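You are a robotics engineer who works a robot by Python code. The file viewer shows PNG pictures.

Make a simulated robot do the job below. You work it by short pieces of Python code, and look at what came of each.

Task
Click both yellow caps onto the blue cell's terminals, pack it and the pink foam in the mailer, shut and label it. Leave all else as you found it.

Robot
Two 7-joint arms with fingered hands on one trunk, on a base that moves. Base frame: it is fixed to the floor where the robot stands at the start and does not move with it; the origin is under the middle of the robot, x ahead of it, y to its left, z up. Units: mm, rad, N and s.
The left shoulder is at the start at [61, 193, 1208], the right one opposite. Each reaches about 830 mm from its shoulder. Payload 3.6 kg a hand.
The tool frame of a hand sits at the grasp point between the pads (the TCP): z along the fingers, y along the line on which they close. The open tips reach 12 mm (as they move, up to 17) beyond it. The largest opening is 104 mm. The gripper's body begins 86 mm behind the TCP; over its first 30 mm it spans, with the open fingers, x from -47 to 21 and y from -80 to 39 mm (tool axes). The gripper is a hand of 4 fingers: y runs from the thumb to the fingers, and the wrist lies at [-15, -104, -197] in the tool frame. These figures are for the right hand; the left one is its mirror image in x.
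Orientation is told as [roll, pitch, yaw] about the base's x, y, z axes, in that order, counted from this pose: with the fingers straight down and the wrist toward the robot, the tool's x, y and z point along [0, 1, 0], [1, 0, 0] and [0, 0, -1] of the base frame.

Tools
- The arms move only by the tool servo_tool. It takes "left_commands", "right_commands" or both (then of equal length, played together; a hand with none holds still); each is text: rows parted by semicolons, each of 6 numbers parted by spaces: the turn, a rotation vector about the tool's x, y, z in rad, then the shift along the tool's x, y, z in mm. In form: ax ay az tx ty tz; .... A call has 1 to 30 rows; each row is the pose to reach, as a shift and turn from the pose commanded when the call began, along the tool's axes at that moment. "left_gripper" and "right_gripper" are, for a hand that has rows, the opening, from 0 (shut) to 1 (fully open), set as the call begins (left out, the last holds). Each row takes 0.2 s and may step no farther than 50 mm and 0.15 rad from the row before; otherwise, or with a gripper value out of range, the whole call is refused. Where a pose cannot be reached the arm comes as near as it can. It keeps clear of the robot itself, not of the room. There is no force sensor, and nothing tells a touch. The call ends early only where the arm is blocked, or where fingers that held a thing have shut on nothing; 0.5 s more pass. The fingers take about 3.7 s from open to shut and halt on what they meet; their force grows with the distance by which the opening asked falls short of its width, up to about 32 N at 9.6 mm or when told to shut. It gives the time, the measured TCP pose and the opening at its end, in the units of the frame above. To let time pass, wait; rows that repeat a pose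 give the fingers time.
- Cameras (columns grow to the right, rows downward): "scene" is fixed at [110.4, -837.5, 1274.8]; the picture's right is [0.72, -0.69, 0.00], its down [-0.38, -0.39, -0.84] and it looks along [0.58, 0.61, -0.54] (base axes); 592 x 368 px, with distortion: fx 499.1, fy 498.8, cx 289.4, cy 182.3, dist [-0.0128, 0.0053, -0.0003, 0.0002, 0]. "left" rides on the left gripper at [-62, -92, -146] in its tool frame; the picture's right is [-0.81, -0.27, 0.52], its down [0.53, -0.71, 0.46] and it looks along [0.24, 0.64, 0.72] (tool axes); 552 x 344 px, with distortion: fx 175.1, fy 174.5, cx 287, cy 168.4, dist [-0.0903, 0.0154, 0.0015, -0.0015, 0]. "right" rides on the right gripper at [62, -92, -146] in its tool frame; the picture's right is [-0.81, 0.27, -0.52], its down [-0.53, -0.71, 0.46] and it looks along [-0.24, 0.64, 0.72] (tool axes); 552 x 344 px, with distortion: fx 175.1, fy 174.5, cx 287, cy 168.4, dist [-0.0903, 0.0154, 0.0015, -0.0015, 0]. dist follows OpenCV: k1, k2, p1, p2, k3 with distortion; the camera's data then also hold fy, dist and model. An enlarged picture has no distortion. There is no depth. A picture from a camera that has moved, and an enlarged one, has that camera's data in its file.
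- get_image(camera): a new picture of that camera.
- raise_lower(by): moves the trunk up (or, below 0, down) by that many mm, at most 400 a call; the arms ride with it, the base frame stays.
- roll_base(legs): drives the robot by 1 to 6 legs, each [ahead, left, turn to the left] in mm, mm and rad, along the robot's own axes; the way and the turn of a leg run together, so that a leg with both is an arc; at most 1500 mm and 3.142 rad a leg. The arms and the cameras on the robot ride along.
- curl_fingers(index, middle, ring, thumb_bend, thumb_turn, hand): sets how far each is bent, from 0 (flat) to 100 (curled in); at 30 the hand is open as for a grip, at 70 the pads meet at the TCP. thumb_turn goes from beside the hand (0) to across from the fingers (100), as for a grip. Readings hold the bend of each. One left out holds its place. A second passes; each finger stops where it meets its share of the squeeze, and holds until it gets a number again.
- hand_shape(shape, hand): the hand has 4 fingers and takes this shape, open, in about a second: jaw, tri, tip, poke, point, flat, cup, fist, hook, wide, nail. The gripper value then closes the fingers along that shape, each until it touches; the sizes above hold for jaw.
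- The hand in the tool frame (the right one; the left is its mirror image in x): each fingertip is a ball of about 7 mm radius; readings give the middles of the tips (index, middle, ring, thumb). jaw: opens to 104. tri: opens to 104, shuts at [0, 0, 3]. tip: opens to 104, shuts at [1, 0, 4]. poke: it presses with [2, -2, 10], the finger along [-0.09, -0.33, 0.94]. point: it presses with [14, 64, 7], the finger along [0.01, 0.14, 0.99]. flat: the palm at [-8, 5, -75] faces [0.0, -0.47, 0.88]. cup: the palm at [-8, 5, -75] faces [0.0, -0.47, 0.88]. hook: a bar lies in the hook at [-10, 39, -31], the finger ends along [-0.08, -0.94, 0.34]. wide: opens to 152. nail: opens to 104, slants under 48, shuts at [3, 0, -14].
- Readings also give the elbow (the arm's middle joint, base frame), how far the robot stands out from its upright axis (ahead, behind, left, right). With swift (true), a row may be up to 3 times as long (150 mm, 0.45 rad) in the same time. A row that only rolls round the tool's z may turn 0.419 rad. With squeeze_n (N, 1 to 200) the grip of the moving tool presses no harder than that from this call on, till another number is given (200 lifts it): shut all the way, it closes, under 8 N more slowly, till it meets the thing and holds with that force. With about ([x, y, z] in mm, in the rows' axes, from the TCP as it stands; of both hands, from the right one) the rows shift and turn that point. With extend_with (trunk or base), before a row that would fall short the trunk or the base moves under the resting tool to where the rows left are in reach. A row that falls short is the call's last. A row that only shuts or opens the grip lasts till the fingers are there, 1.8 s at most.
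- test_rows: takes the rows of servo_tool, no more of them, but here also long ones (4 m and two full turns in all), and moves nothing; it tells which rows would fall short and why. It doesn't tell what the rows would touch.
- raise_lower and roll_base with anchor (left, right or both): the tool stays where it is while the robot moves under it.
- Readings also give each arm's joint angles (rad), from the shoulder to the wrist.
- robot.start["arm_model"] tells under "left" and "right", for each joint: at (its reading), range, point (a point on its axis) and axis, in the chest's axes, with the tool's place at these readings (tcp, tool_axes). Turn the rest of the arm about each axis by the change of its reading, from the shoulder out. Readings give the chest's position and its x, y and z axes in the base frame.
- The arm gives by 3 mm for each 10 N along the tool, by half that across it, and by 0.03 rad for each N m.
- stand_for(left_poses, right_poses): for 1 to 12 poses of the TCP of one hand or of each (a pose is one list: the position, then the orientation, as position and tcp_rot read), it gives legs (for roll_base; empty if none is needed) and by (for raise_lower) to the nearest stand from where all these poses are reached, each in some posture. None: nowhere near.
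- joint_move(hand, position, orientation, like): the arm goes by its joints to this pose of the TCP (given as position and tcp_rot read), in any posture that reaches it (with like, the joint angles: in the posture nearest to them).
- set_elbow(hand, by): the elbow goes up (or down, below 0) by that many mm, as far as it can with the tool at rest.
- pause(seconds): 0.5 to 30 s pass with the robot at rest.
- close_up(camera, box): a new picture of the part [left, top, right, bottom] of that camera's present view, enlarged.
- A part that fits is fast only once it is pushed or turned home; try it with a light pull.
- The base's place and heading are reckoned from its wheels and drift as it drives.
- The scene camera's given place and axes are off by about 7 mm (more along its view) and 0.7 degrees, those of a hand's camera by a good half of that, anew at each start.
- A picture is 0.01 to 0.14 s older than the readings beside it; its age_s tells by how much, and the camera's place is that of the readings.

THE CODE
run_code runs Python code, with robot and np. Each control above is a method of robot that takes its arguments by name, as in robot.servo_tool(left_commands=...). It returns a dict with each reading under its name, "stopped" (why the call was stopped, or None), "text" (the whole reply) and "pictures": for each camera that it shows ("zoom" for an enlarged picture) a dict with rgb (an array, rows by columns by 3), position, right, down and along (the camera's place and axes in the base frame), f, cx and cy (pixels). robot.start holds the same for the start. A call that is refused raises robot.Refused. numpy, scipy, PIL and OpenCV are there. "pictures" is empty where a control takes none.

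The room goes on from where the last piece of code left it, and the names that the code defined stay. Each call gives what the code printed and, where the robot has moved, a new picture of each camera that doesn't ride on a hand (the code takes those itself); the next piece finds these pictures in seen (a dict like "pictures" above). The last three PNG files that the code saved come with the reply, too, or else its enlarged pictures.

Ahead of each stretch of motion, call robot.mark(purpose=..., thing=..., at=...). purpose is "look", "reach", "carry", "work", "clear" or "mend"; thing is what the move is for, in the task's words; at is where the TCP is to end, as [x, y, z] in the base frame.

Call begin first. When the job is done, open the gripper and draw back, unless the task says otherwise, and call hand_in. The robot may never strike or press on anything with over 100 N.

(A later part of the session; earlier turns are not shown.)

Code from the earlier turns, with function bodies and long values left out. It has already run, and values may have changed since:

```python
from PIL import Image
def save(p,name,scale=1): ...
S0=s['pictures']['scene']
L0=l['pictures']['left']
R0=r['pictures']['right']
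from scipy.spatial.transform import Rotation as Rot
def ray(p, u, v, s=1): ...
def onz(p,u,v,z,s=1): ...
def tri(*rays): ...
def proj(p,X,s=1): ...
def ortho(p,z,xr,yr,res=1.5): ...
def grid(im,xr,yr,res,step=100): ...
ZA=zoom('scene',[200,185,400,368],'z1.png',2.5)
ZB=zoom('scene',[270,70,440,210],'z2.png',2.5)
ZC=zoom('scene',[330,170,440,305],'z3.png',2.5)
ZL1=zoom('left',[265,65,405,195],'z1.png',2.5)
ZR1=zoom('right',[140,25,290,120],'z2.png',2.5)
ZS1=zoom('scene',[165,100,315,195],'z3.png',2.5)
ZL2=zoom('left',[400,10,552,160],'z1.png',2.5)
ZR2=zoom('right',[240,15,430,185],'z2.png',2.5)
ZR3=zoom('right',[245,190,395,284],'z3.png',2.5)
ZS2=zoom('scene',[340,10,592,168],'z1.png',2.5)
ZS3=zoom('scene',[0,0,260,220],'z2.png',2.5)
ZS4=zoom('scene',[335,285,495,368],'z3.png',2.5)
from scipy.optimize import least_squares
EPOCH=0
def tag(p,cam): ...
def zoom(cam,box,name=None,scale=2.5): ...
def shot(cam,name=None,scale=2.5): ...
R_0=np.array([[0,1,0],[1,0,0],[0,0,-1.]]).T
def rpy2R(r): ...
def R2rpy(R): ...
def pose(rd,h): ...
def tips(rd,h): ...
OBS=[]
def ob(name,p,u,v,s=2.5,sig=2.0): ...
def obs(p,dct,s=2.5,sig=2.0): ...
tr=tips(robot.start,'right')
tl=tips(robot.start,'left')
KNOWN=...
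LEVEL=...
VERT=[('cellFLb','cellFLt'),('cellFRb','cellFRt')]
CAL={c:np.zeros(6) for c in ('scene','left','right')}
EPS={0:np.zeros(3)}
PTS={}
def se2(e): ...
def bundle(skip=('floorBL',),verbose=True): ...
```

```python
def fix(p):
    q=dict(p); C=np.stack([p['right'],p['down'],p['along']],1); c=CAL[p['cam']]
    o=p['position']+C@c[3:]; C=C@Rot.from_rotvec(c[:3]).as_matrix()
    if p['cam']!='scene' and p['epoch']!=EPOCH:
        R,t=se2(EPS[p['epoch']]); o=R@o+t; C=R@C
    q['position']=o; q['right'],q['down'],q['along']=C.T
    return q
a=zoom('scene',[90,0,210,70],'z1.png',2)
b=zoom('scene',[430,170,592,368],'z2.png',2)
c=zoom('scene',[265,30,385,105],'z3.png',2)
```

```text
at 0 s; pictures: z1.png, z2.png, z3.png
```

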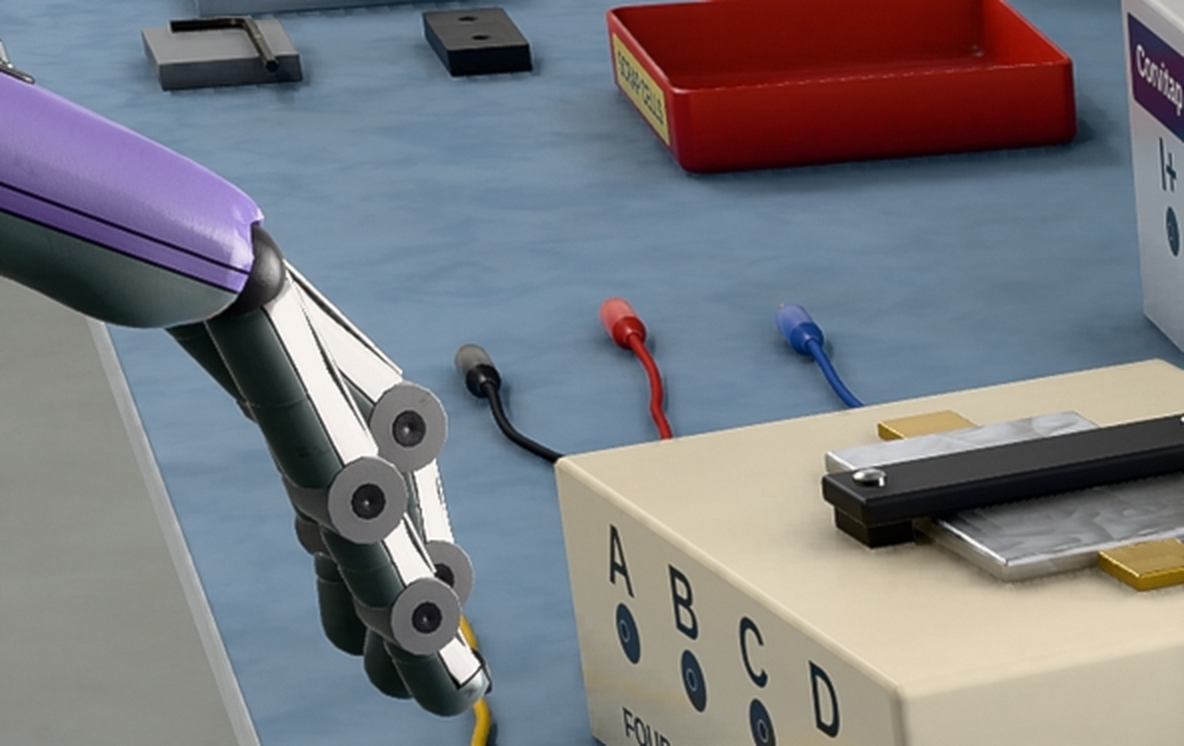

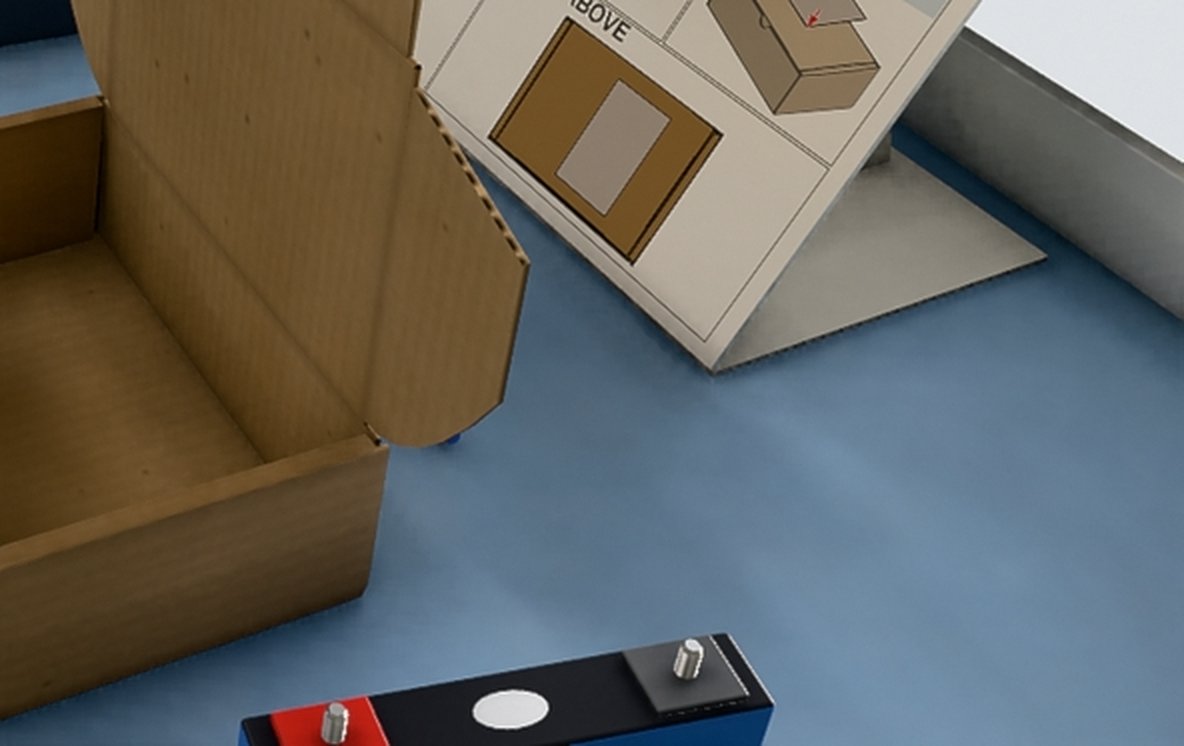

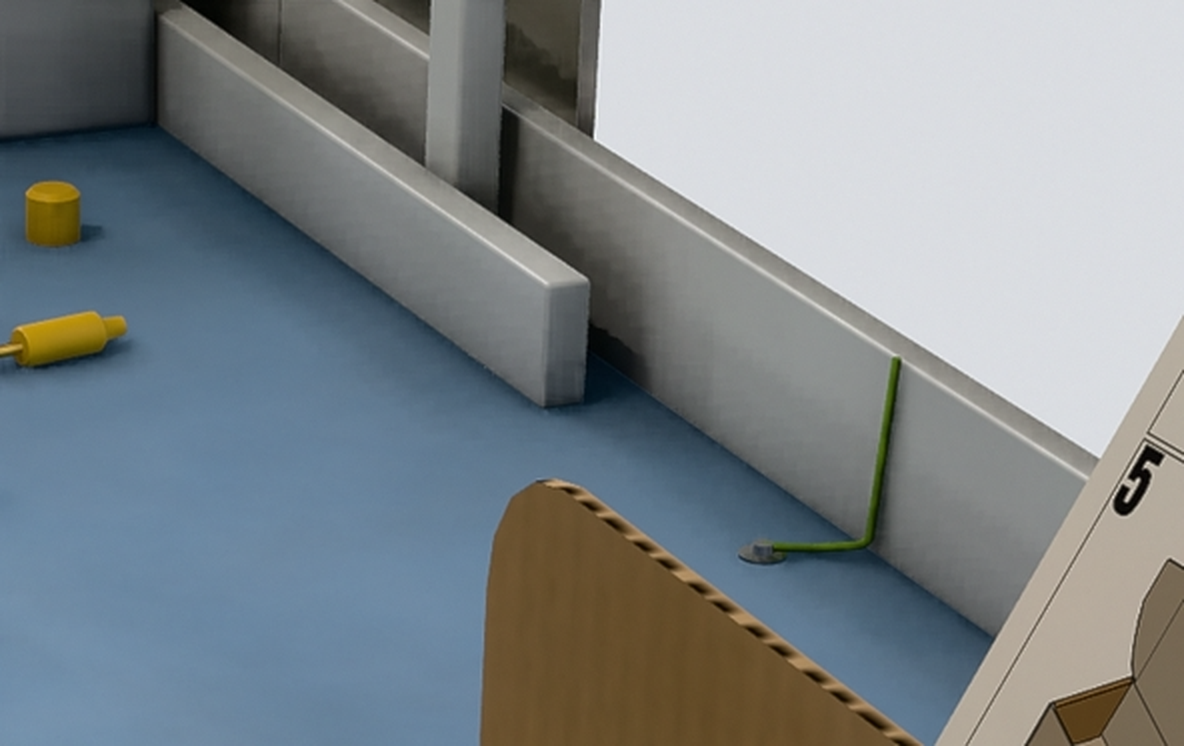

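```python
from scipy.spatial.transform import Slerp
from scipy.ndimage import gaussian_filter1d
AM=robot.start['arm_model']
def fk_chest(h,q,full=False):
    m=AM[h]; R=np.eye(3); t=np.zeros(3); pts=[]
    for i in range(7):
        a=np.array(m['axis'][i]); a=a/np.linalg.norm(a); p=np.array(m['point'][i])
        pts.append(R@p+t)
        th=q[i]-m['at'][i]; K=np.array([[0,-a[2],a[1]],[a[2],0,-a[0]],[-a[1],a[0],0]])
        Ri=np.eye(3)+np.sin(th)*K+(1-np.cos(th))*K@K
        t=R@(p-Ri@p)+t; R=R@Ri
    P=R@np.array(m['tcp'])+t; RR=R@np.array(m['tool_axes']).T
    return (P,RR,np.array(pts)) if full else (P,RR)
def chest(rd): return np.array(rd['chest position'],float),np.array(rd['chest axes'],float).T
def fk(h,q,ch):
    P,R,pts=fk_chest(h,q,True); return ch[0]+ch[1]@P,ch[1]@R,ch[0]+pts@ch[1].T
def ik(h,p,R,ch,q0,w=0.5):
    lo,hi=np.array(AM[h]['range']).T; lo=lo+0.03; hi=hi-0.03; q0=np.clip(q0,lo+1e-4,hi-1e-4)
    def f(q):
        P,RR,_=fk(h,q,ch); return np.concatenate([P-p,300*Rot.from_matrix(RR@R.T).as_rotvec(),w*(q-q0)])
    s=least_squares(f,q0,bounds=(lo,hi)); e=f(s.x)
    return s.x,np.linalg.norm(e[:6])
RD=robot.start
CMD={h:pose(RD,h) for h in ('left','right')}
def upd(r,show=True):
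    global RD
    RD={**RD,**r}
    if r.get('stopped'): print('STOPPED',r['stopped'])
    if show:
        for h in ('left','right'):
            p,R=pose(RD,h)
            print(h,p,np.array(RD[h+'_tcp_rot']),'gap',RD[h+'_finger_gap'],'err',(p-CMD[h][0]).round(1),Rot.from_matrix(R@CMD[h][1].T).as_rotvec().round(3),'q',np.round(RD[h+'_joint angles'],2))
        print('t',RD['clock'],'chest',RD['chest position'])
    return r
def dense(start,wps,n=400,blend=0.06,lin=40.,ang=0.12):
    P=np.array([start[0]]+[w[0] for w in wps],float); Rs=Rot.from_matrix([start[1]]+[w[1] for w in wps])
    seg=np.maximum(np.linalg.norm(np.diff(P,axis=0),axis=1)/lin,(Rs[1:]*Rs[:-1].inv()).magnitude()/ang)+1e-6
    s=np.r_[0,np.cumsum(seg)]; L=s[-1]; t=np.linspace(0,L,n); t[-1]=L
    PP=np.stack([np.interp(t,s,P[:,i]) for i in range(3)],1); Q=Slerp(s,Rs)(t).as_quat()
    for i in range(1,n):
        if Q[i]@Q[i-1]<0: Q[i]*=-1
    if blend and len(wps)>1:
        A=np.c_[PP,Q]; E=np.r_[2*A[0]-A[:0:-1],A,2*A[-1]-A[-2::-1]]
        A=gaussian_filter1d(E,blend*n,axis=0)[n-1:2*n-1]; PP,Q=A[:,:3],A[:,3:]
    return PP,Rot.from_quat(Q),L
def plan(paths,lin=36.,ang=0.11,blend=0.05,n=None,nmin=2):
    D={h:dense(CMD[h],w,blend=blend,lin=lin,ang=ang) for h,w in paths.items()}
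    L=max(d[2] for d in D.values())
    N=n or max(nmin,int(np.ceil(L*1.25)))
    tt=np.linspace(0,1,1001); v=np.minimum(1,np.minimum(tt+0.03,1.02-tt)/0.25); S=np.r_[0,np.cumsum((v[1:]+v[:-1])/2)]; S/=S[-1]
    s=np.interp(np.arange(1,N+1)/N,tt,S); out={}
    for h,(P,R,_) in D.items():
        g=np.linspace(0,1,len(P)); RR=Slerp(g,R)(np.clip(s,0,1)).as_matrix()
        out[h]=[(np.array([np.interp(si,g,P[:,i]) for i in range(3)]),RR[k]) for k,si in enumerate(s)]
    return out
def rowtext(h,poses):
    p0,R0_=CMD[h]
    return '; '.join(' '.join('%.5f'%x for x in Rot.from_matrix(R0_.T@R).as_rotvec())+' '+' '.join('%.2f'%x for x in R0_.T@(np.array(p)-p0)) for p,R in poses)
def play(rows,grip={},show=True,**kw):
    N=len(next(iter(rows.values()))); parts=int(np.ceil(N/30)); k=int(np.ceil(N/parts))
    for i in range(0,N,k):
        a={h+'_commands':rowtext(h,ps[i:i+k]) for h,ps in rows.items()}
        if i==0: a.update({h+'_gripper':float(g) for h,g in grip.items()})
        r=robot.servo_tool(**a,**kw)
        for h,ps in rows.items(): CMD[h]=(np.array(ps[i:i+k][-1][0],float),ps[i:i+k][-1][1])
        if r.get('stopped') or 'short' in r['text']: print(r['text']); upd(r,show); return r
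    return upd(r,show)
def test(rows):
    N=len(next(iter(rows.values()))); idx=np.unique(np.linspace(0,N-1,min(N,30)).round().astype(int))
    r=robot.test_rows(**{h+'_commands':rowtext(h,[ps[i] for i in idx]) for h,ps in rows.items()}); print(r['text']); return r
def resync(hs=('left','right')):
    for h in hs: CMD[h]=pose(RD,h)
cf=fix(c)
cb=onz(cf,53,234,760,2); print('cap1 base',cb)
print('dia',55/2/cf['f']*((cb-cf['position'])@cf['along']), proj(cf,cb+[0,0,18],2), proj(cf,cb+[0,0,20],2))
CAP1=cb
HD=-0.382
U=np.array([np.cos(HD),np.sin(HD),0]);V=np.array([-np.sin(HD),np.cos(HD),0]);Z=np.array([0,0,1.])
uv=lambda p:np.array([p@U,p@V,p[2]]).round(1)
f3=fix(ZS3)
for n,(u,v) in dict(holderFR=(841,412),holderBR=(1115,350),holderFL=(697,306),anaFL=(936,124),anaBR=(1250,180),footR=(1425,303),plug=(1210,277)).items(): print(n,uv(onz(f3,u,v,760,2.5)))
print('cap',uv(cb))
for z in (830,840,850,880,890,900): print(z,uv(onz(f3,1110,232,z,2.5)),uv(onz(f3,1250,30,z,2.5)))
print(robot.stand_for(right_poses=[[*(cb+[0,0,12]),0,0,HD]])['text'])
print(robot.stand_for(left_poses=[[*(cb+[0,0,12]),0,0,HD]])['text'])
```

```text
cap1 base [1213.528  351.139  760.   ]
dia 18.359906254789674 [[ 52.486 180.761]] [[ 52.434 174.795]]
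holderFR [648.6 518.3 760. ]
holderBR [843.8 558.2 760. ]
holderFL [596.7 744.2 760. ]
anaFL [ 873.3 1142.   760. ]
anaBR [1073.5  886.3  760. ]
footR [1080.1  566.4  760. ]
plug [956.2 672.9 760. ]
cap [995.2 778.2 760. ]
830 [853.8 591.  830. ] [1156.3 1093.1  830. ]
840 [844.2 561.5 840. ] [1140.  1052.4  840. ]
850 [834.6 532.  850. ] [1123.6 1011.7  850. ]
880 [805.7 443.4 880. ] [1074.6  889.5  880. ]
890 [796.1 413.9 890. ] [1058.2  848.8  890. ]
900 [786.5 384.3 900. ] [1041.9  808.1  900. ]
legs: [[600.0, 450.0, 0.0]]
by: -100.0
legs: [[600.0, 375.0, 0.0]]
by: -200.0
at 0 s; pictures: scene
```

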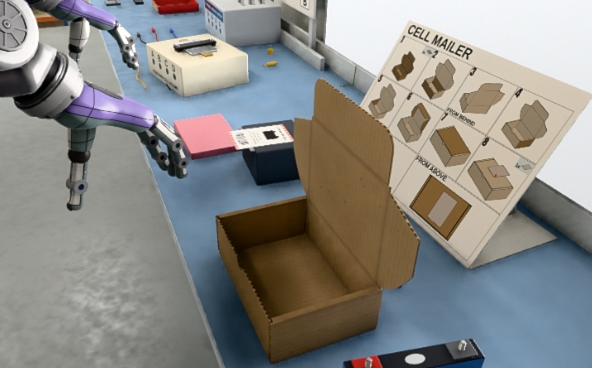

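```python
Rz=lambda a:Rot.from_rotvec([0,0,a]).as_matrix()
robot.mark(purpose='reach',thing='yellow caps',at=[float(x) for x in (Rz(HD)@CMD['right'][0]).round()])
r=robot.roll_base(legs=[[0,0,HD]]); upd(r,False); resync(); print(r['text'])
EPOCH=1; EPS[1]=np.zeros(3)
L1=shot('left','l.png'); R1=shot('right','r.png')
```

```text
clock: 1.4
left_position: [447.1, -186.0, 968.7]
left_tcp_rot: [0.001, -0.001, -0.392]
left_finger_gap: 103.7
left_shape: jaw
left_bend: [30.0, 30.0, 30.0, 30.0, 97.0]
left_fingertips: [[-6.1, 58.5, 2.8], [11.1, 59.7, 4.2], [27.9, 59.8, -0.3], [-0.2, -59.7, 1.8]]
left_joint angles: [1.14, 0.14, -0.773, 2.021, 0.157, -1.967, 0.833]
left_elbow: [341.7, 91.2, 986.6]
right_position: [169.1, -454.0, 966.3]
right_tcp_rot: [0.002, -0.001, -0.391]
right_finger_gap: 103.9
right_shape: jaw
right_bend: [30.0, 30.0, 30.0, 30.0, 97.0]
right_fingertips: [[5.4, 57.8, 2.5], [-11.7, 58.8, 4.0], [-28.4, 59.6, -0.1], [-0.1, -59.3, 1.6]]
right_joint angles: [-0.417, 1.004, 0.881, 2.499, 1.026, -1.248, 0.466]
right_elbow: [-213.1, -415.3, 1092.9]
trunk travel left (down, up): [-438.0, 98.0]
robot x, y, heading: [-0.9, 3.0, -0.391]
stands out: [561.0, 260.0, 287.0, 542.0]
chest position: [39.1, -17.1, 1215.6]
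chest axes: [[0.8401, -0.3483, -0.4157], [0.383, 0.9237, 0.0001], [0.384, -0.1593, 0.9095]]
at 1 s; pictures: scene, l.png, r.png
```

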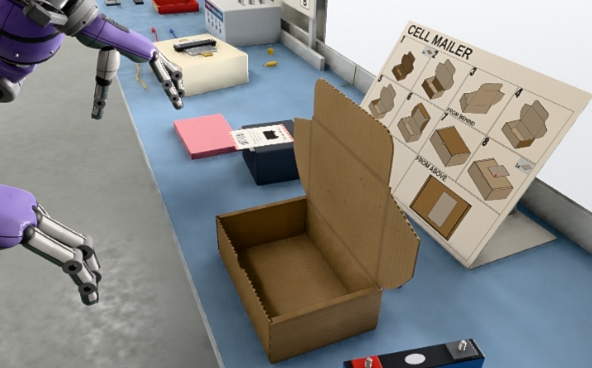

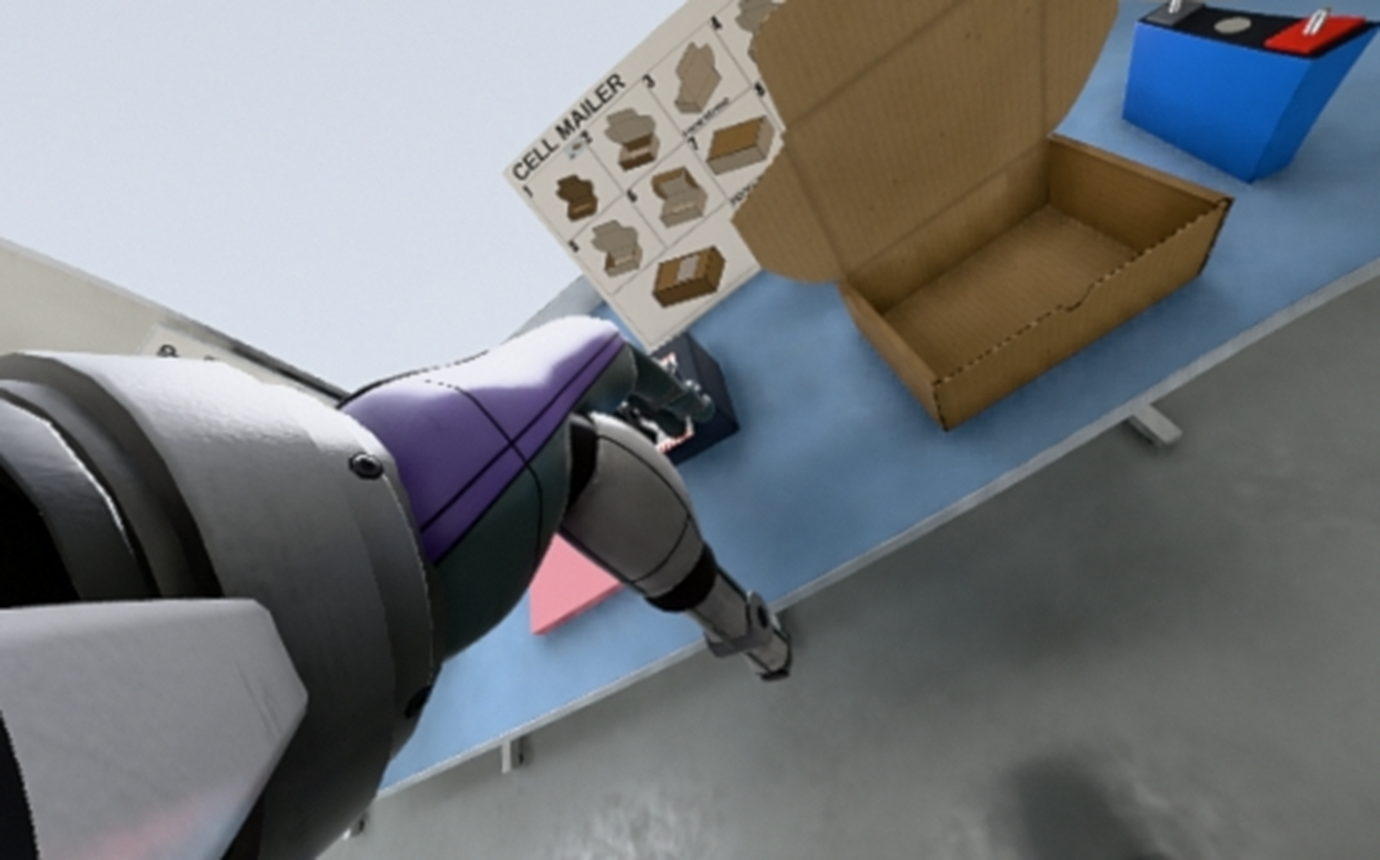

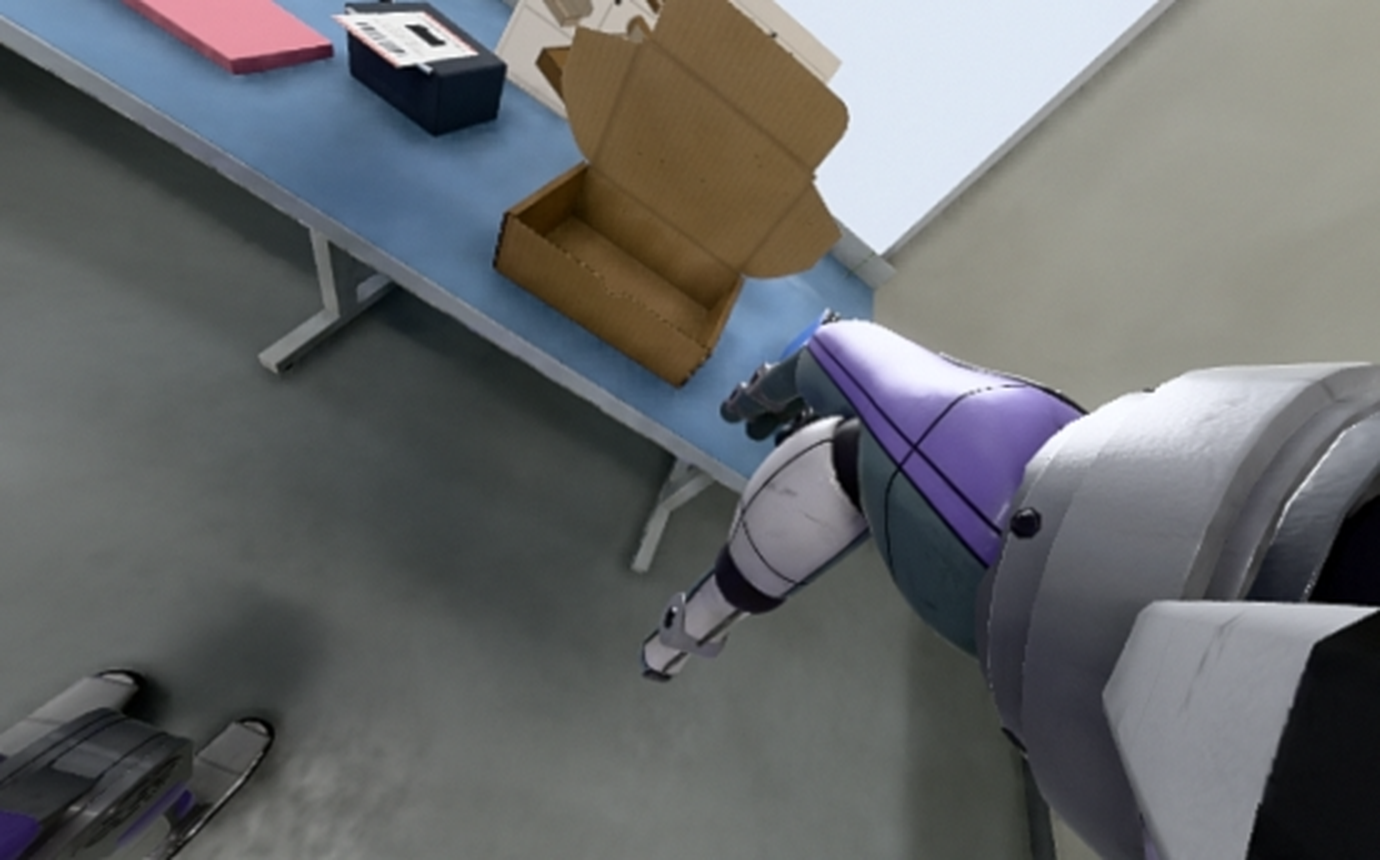

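```python
def W(u,v,z): return u*U+v*V+z*Z
def orthoW(p,z,ur,vr,res):
    q=dict(fix(p)); M=np.stack([U,V,Z])
    for k in ('position','right','down','along'): q[k]=M@q[k]
    return grid(ortho(q,z,ur,vr,res),ur,vr,res)
ur=(450,1200);vr=(-750,150)
ims=[orthoW(p,768,ur,vr,1.9) for p in (S0,L0,R0,L1,R1)]
ims.append(np.zeros_like(ims[0]))
Image.fromarray(np.vstack([np.hstack(ims[:3]),np.hstack(ims[3:])])).save('o.png')
for p,pp in ((R0,[(958,780),(1030,855),(668,712),(410,407),(190,130)]),(R1,[(1018,770),(1028,850),(638,572),(280,375),(392,290)])):
    print([uv(onz(fix(p),u,v,0,2.5)) for u,v in pp])
print([uv(onz(fix(R1),u,v,760,2.5)) for u,v in [(874,290),(740,475),(0,20)]],uv(onz(fix(R0),975,690,760,2.5)))
ZL3=zoom('left',[400,0,552,95],'z1.png');ZR4=zoom('right',[185,0,400,165],'z2.png')
```

```text
[array([ 1165.1, -1620.6,     0. ]), array([ 1189. , -2053.8,     0. ]), array([ 638.7, -623.9,    0. ]), array([632.4, 350.1,   0. ]), array([ 609.9, 1352.3,    0. ])]
[array([  563.8, -2324.6,     0. ]), array([  323.4, -2336.9,     0. ]), array([ 628.3, -616.9,    0. ]), array([632.1, 340.5,   0. ]), array([989. , 342.6,   0. ])]
[array([1113.9, -643.8,  760. ]), array([ 505.4, -462.5,  760. ]), array([504.5, 238.6, 760. ])] [ 708.6 -639.6  760. ]
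at 1 s; pictures: o.png, z1.png, z2.png
```

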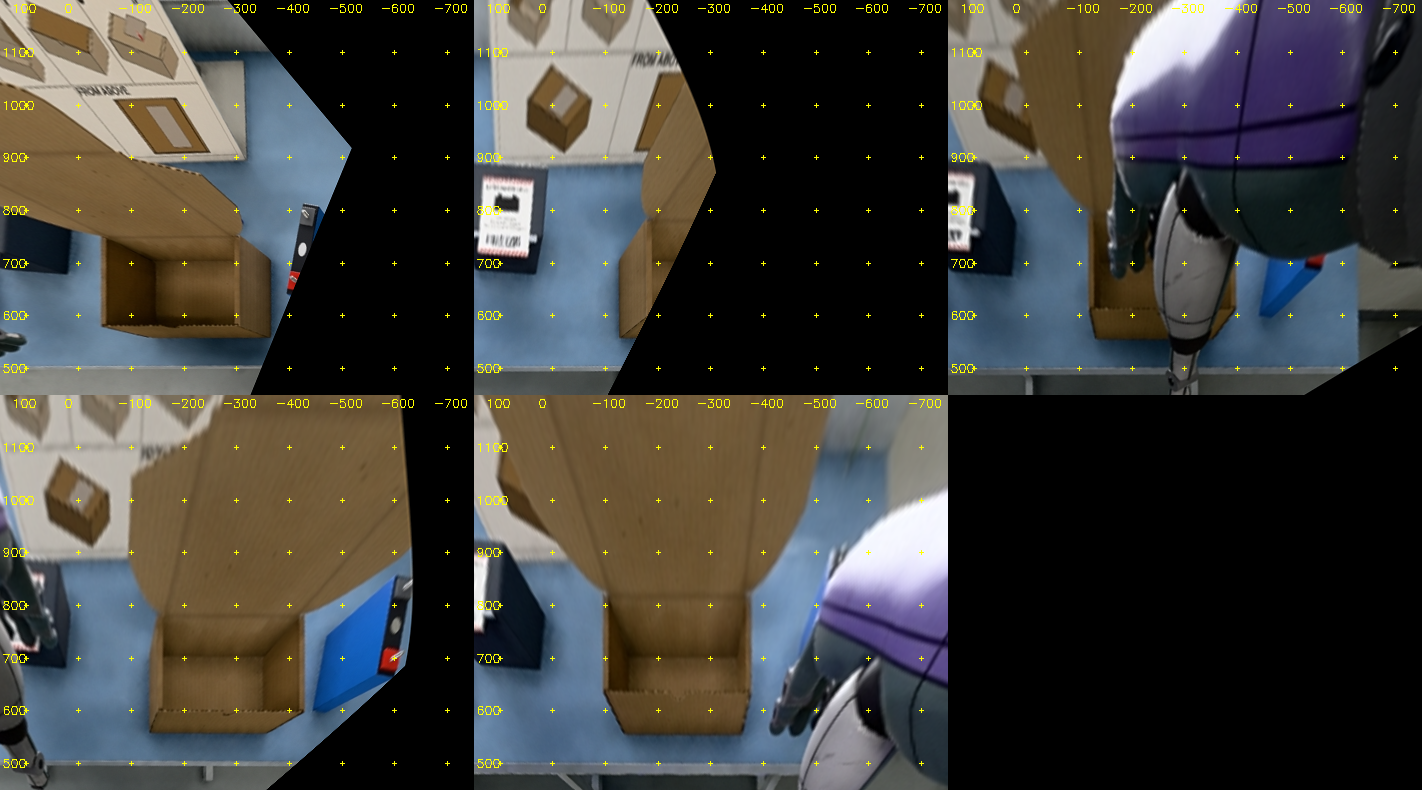

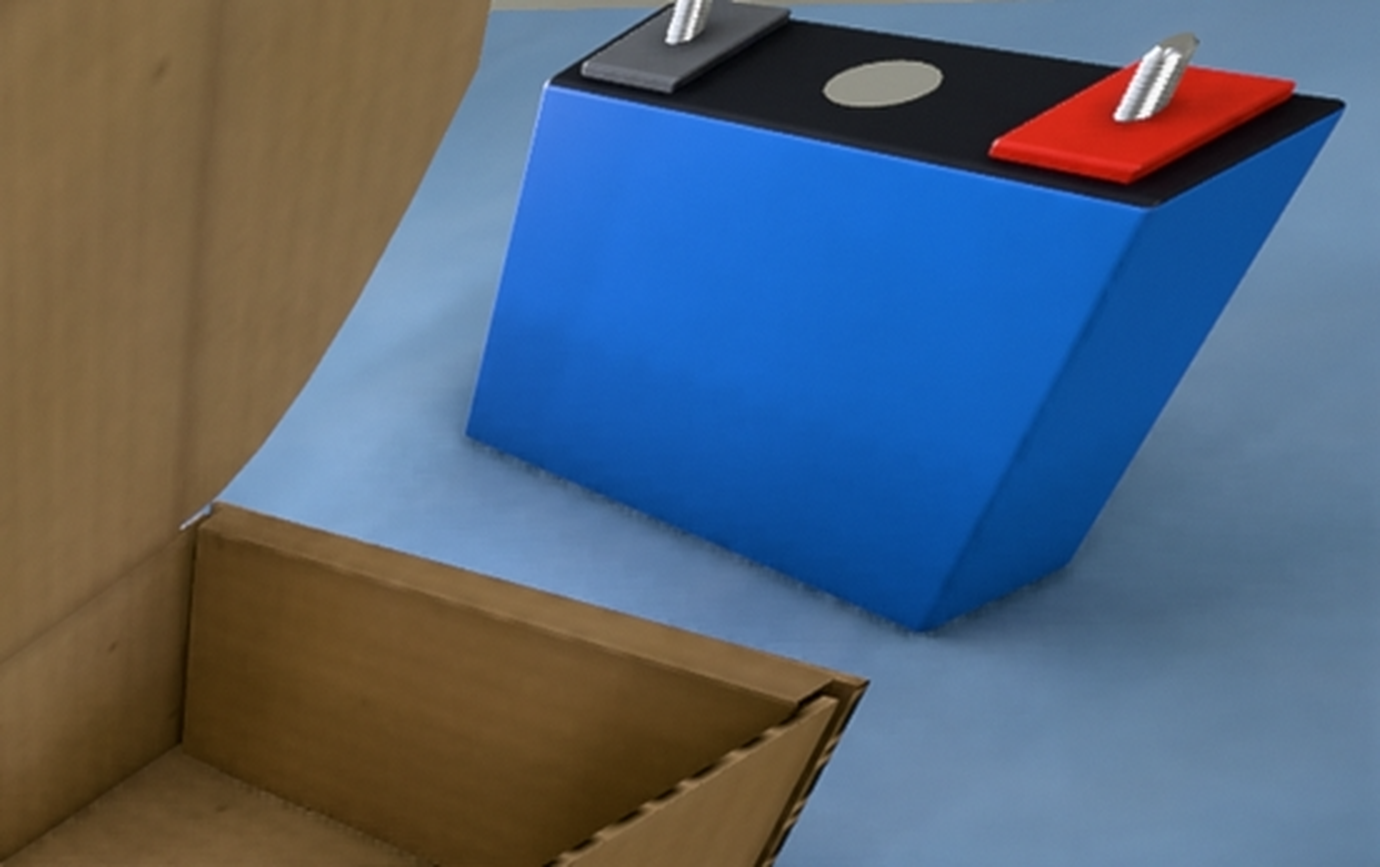

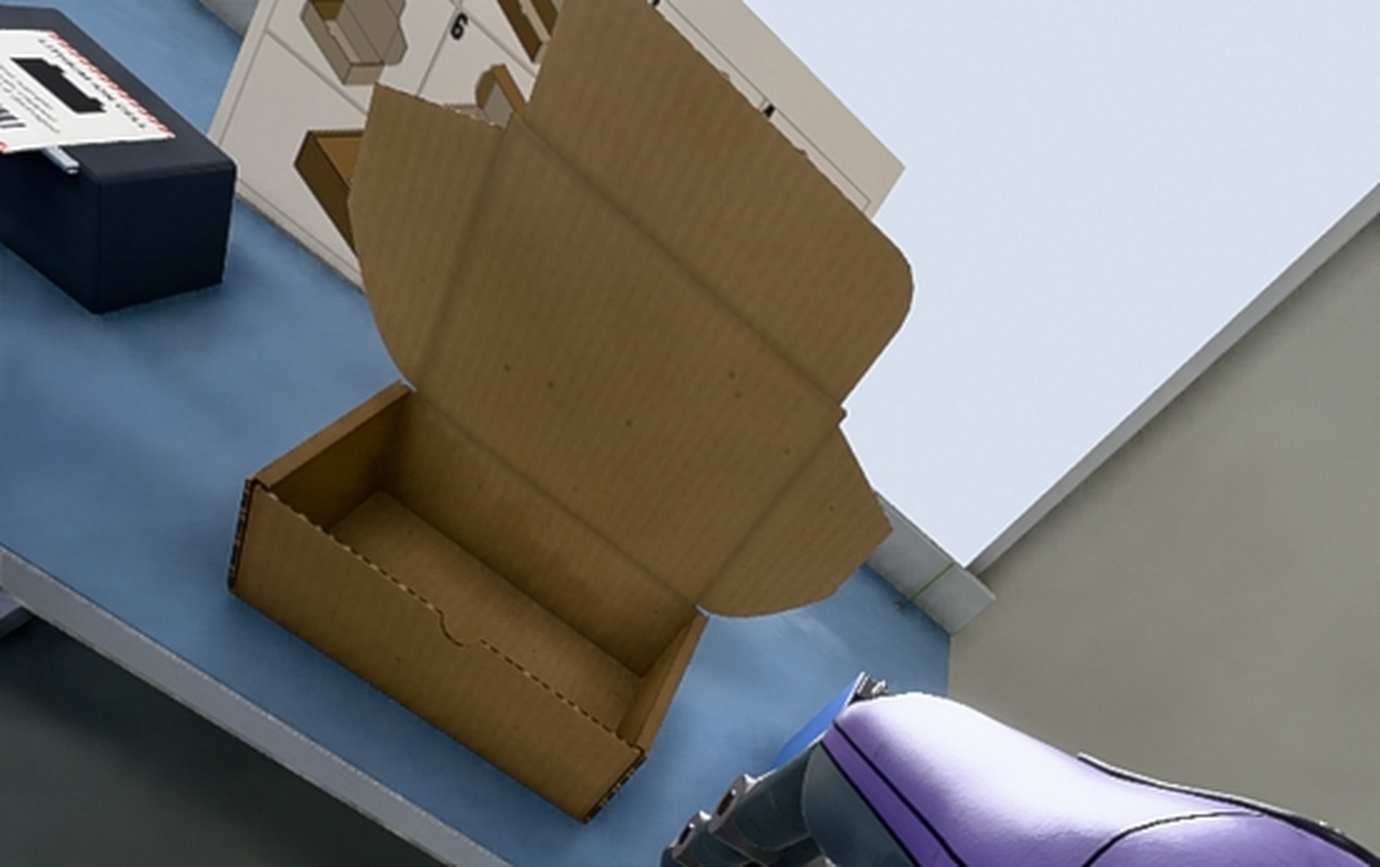

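```python
a=zoom('right',[0,215,200,344],'z1.png',2)
print(uv(fix(R1)['position']))
for z in (100,400,700): print(z,[uv(onz(fix(R1),u,v,z,2.5)) for u,v in [(270,730),(140,675),(190,745),(0,859),(0,700)]])
ch=chest(RD); ql=np.array(RD['left_joint angles'])
def RW(roll=0,pitch=0,yaw=0): return Rz(HD)@rpy2R([roll,pitch,yaw])
for u0 in (240,270,300,330):
  for dz in (0,-100,-200):
    c2=(ch[0]+W(u0,600,dz),ch[1])
    q,e=ik('left',CAP1+[0,0,13],RW(),c2,ql); q2,e2=ik('left',CAP1+[0,0,120],RW(),c2,ql)
    print(u0,dz,round(e,1),round(e2,1),q.round(2),uv(fk('left',q,c2)[2][3]))
print(robot.stand_for(left_poses=[[*(CAP1+[0,0,13]),0,0,HD]])['text'])
```

```text
[ 233.5 -293.1 1119.2]
100 [array([  94.3, -131.1,  100. ]), array([104.3,  60.7, 100. ]), array([ 51.7, -56.2, 100. ]), array([-58.8,   6.6, 100. ]), array([ 52.9, 150.1, 100. ])]
400 [array([ 135.2, -178.8,  400. ]), array([142.4, -43.5, 400. ]), array([ 105.2, -125.9,  400. ]), array([ 27.2, -81.6, 400. ]), array([106.1,  19.6, 400. ])]
700 [array([ 176.2, -226.5,  700. ]), array([ 180.4, -147.6,  700. ]), array([ 158.7, -195.7,  700. ]), array([ 113.3, -169.9,  700. ]), array([ 159.2, -110.8,  700. ])]
240 0 28.1 0.0 [ 1.53  0.06 -0.56  0.19  0.48 -0.58  0.1 ] [ 592.2  791.8 1087. ]
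240 -100 0.7 0.0 [ 1.69  0.06 -0.51  0.2   0.47 -0.79  0.07] [ 607.8  792.8 1035. ]
240 -200 0.0 0.0 [ 1.68  0.17 -0.53  0.62  0.45 -1.15  0.18] [605.4 825.8 933.4]
270 0 3.0 0.0 [ 1.52  0.06 -0.53  0.2   0.47 -0.61  0.09] [ 621.   792.3 1084.2]
270 -100 0.0 0.0 [ 1.43  0.23 -0.57  0.81  0.43 -1.05  0.27] [605.9 844.6 963.1]
270 -200 0.0 0.0 [ 1.54  0.26 -0.52  0.96  0.45 -1.3   0.27] [618.2 853.6 893.7]
300 0 0.0 0.0 [ 1.28  0.24 -0.62  0.76  0.41 -0.85  0.32] [ 610.8  844.4 1023.2]
300 -100 0.0 0.0 [ 1.32  0.31 -0.56  1.08  0.42 -1.16  0.35] [613.3 868.5 935.6]
300 -200 0.0 0.0 [ 1.44  0.32 -0.51  1.19  0.44 -1.4   0.33] [631.7 872.7 868.4]
330 0 0.0 0.0 [ 1.16  0.32 -0.63  1.03  0.38 -0.95  0.41] [613.3 870.7 999.3]
330 -100 0.0 0.0 [ 1.22  0.37 -0.55  1.28  0.41 -1.24  0.41] [622.2 886.9 916.4]
330 -200 0.0 0.0 [ 1.35  0.37 -0.49  1.39  0.44 -1.49  0.38] [645.5 887.9 849.1]
legs: [[375.0, 525.0, 0.0]]
by: -100.0
at 1 s; pictures: scene, z1.png
```

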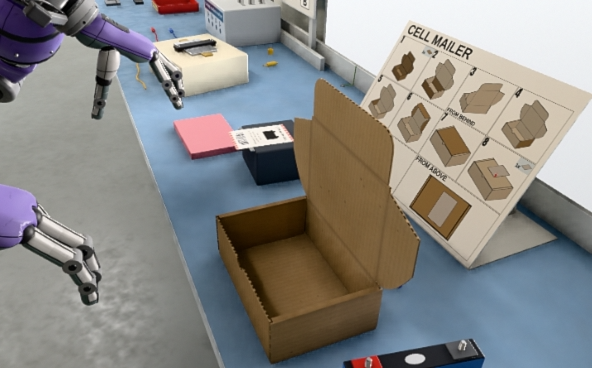

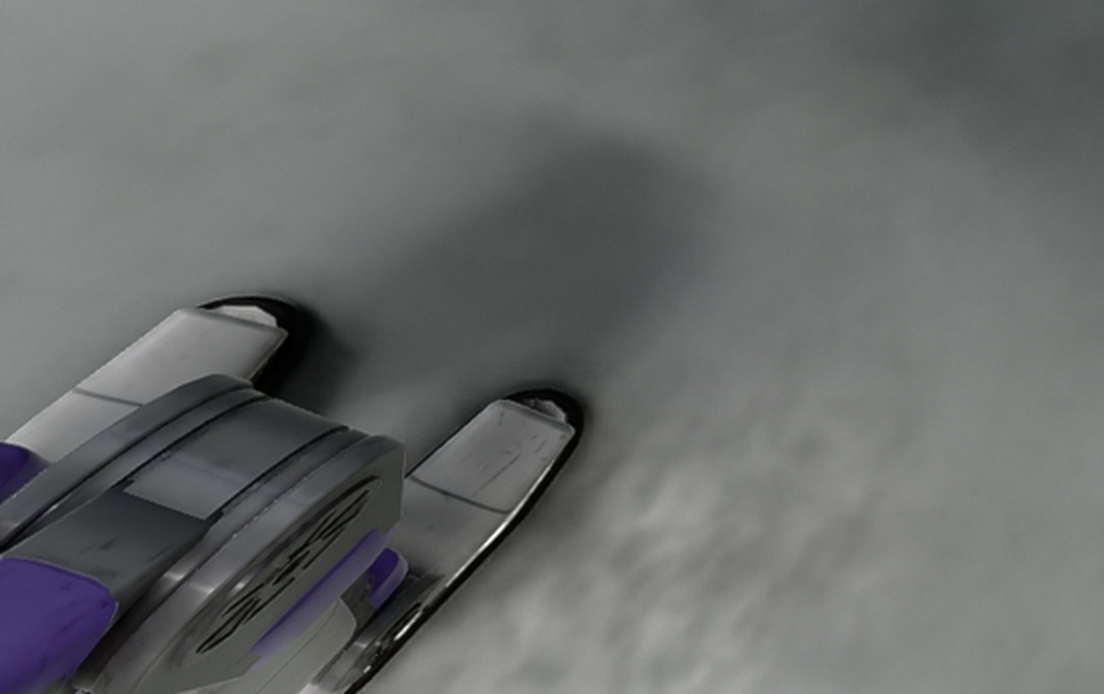

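```python
def mark(purpose,thing,at): robot.mark(purpose=purpose,thing=thing,at=[float(round(x)) for x in at])
mark('reach','yellow cap',CAP1+[0,0,13])
r=robot.roll_base(legs=[[315,590,0]]); upd(r,False); resync(); print(r['text'])
EPOCH=2; EPS[2]=np.zeros(3)
L2=shot('left','l.png'); R2=shot('right','r.png')
```

```text
clock: 6.9
left_position: [960.4, 238.8, 969.4]
left_tcp_rot: [0.0, 0.0, -0.395]
left_finger_gap: 103.7
left_shape: jaw
left_bend: [30.0, 30.0, 30.0, 30.0, 97.0]
left_fingertips: [[-6.1, 58.5, 2.8], [11.1, 59.7, 4.2], [27.9, 59.8, -0.3], [-0.2, -59.7, 1.8]]
left_joint angles: [1.138, 0.141, -0.771, 2.023, 0.157, -1.965, 0.833]
left_elbow: [856.0, 517.0, 985.8]
right_position: [682.0, -28.4, 965.3]
right_tcp_rot: [-0.001, 0.002, -0.391]
right_finger_gap: 103.9
right_shape: jaw
right_bend: [30.0, 30.0, 30.0, 30.0, 97.0]
right_fingertips: [[5.4, 57.8, 2.5], [-11.7, 58.8, 4.0], [-28.4, 59.6, -0.1], [-0.1, -59.3, 1.6]]
right_joint angles: [-0.417, 1.007, 0.88, 2.499, 1.025, -1.25, 0.468]
right_elbow: [299.4, 8.7, 1096.6]
trunk travel left (down, up): [-438.0, 98.0]
robot x, y, heading: [516.0, 428.1, -0.391]
stands out: [561.0, 260.0, 288.0, 542.0]
chest position: [553.2, 409.8, 1216.4]
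chest axes: [[0.8394, -0.3499, -0.416], [0.3847, 0.9231, -0.0002], [0.384, -0.1598, 0.9094]]
at 7 s; pictures: scene, l.png, r.png
```

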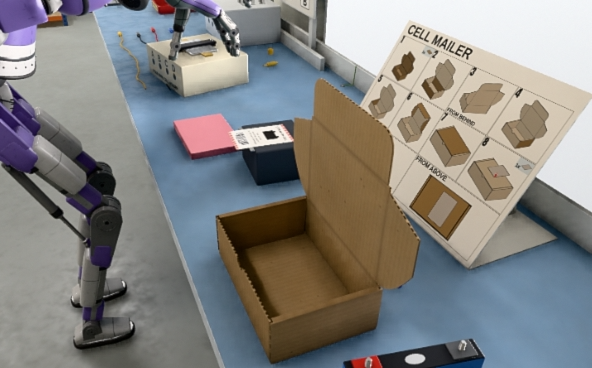

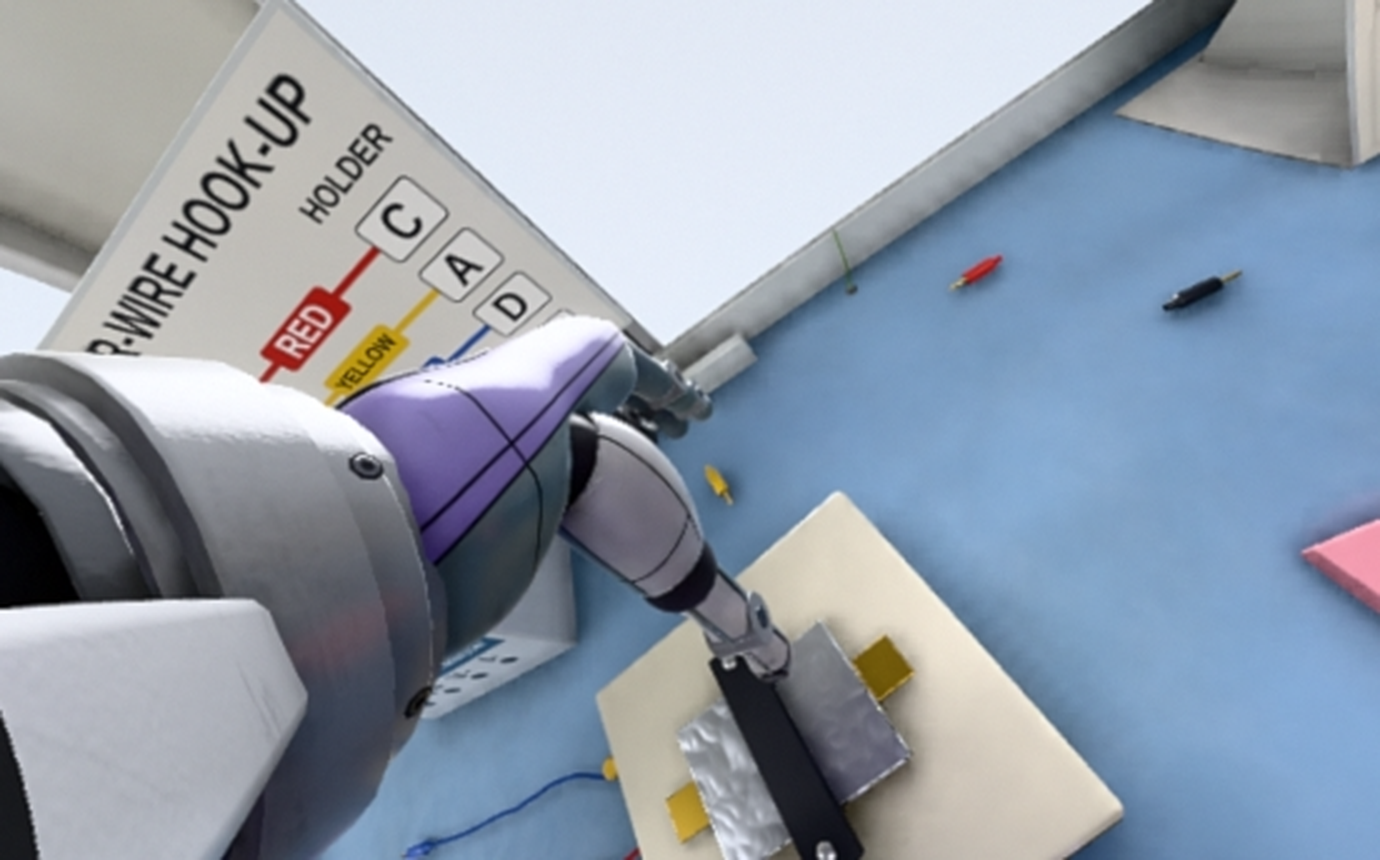

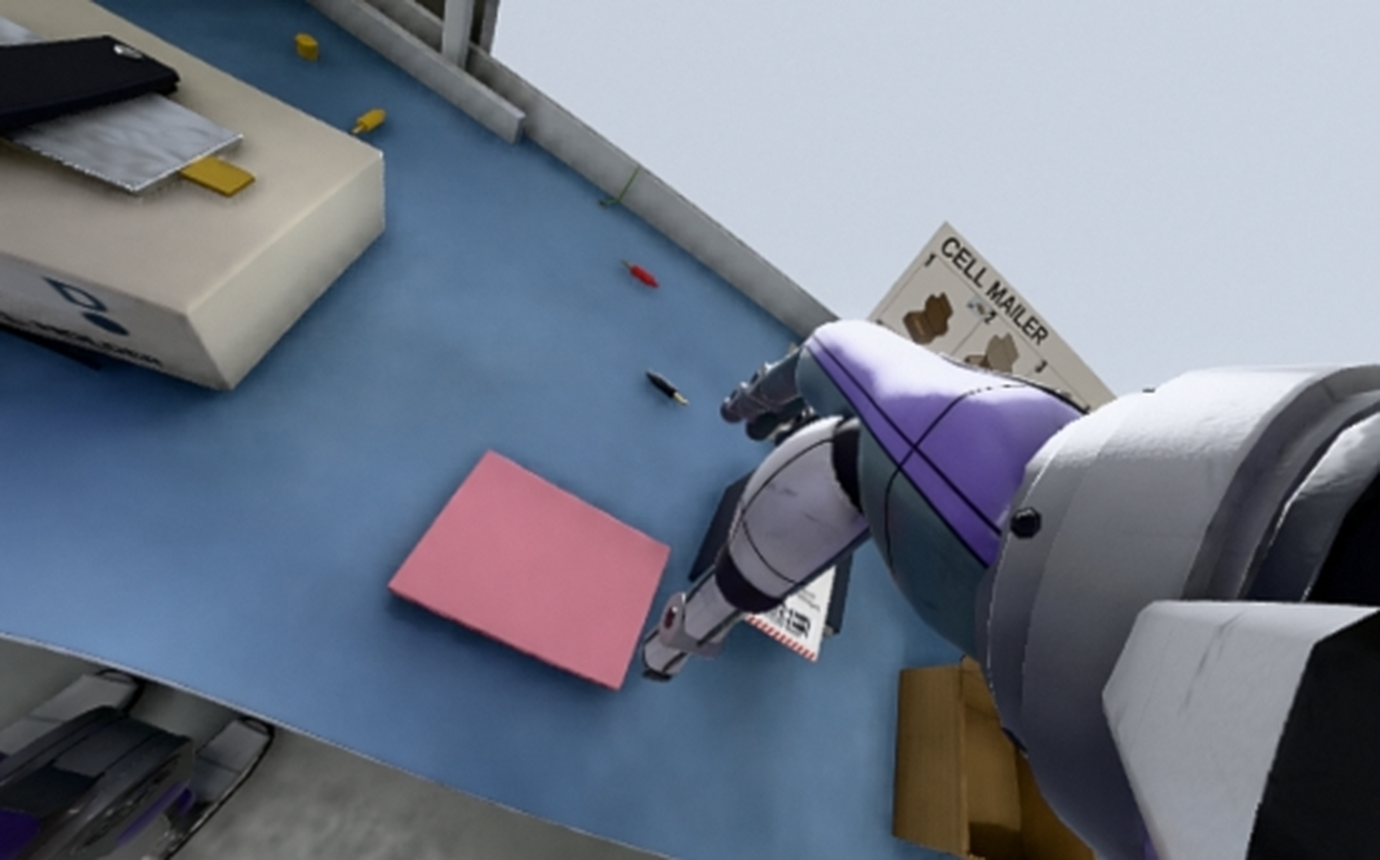

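```python
ZL4=zoom('left',[150,250,300,344],'z1.png')
ZL5=zoom('left',[270,80,520,236],'z2.png')
ZR5=zoom('right',[100,0,290,170],'z3.png')
print(uv(onz(fix(L2),610,768,775,2.5)))
```

```text
[755.8 838.5 775. ]
at 7 s; pictures: z1.png, z2.png, z3.png
```

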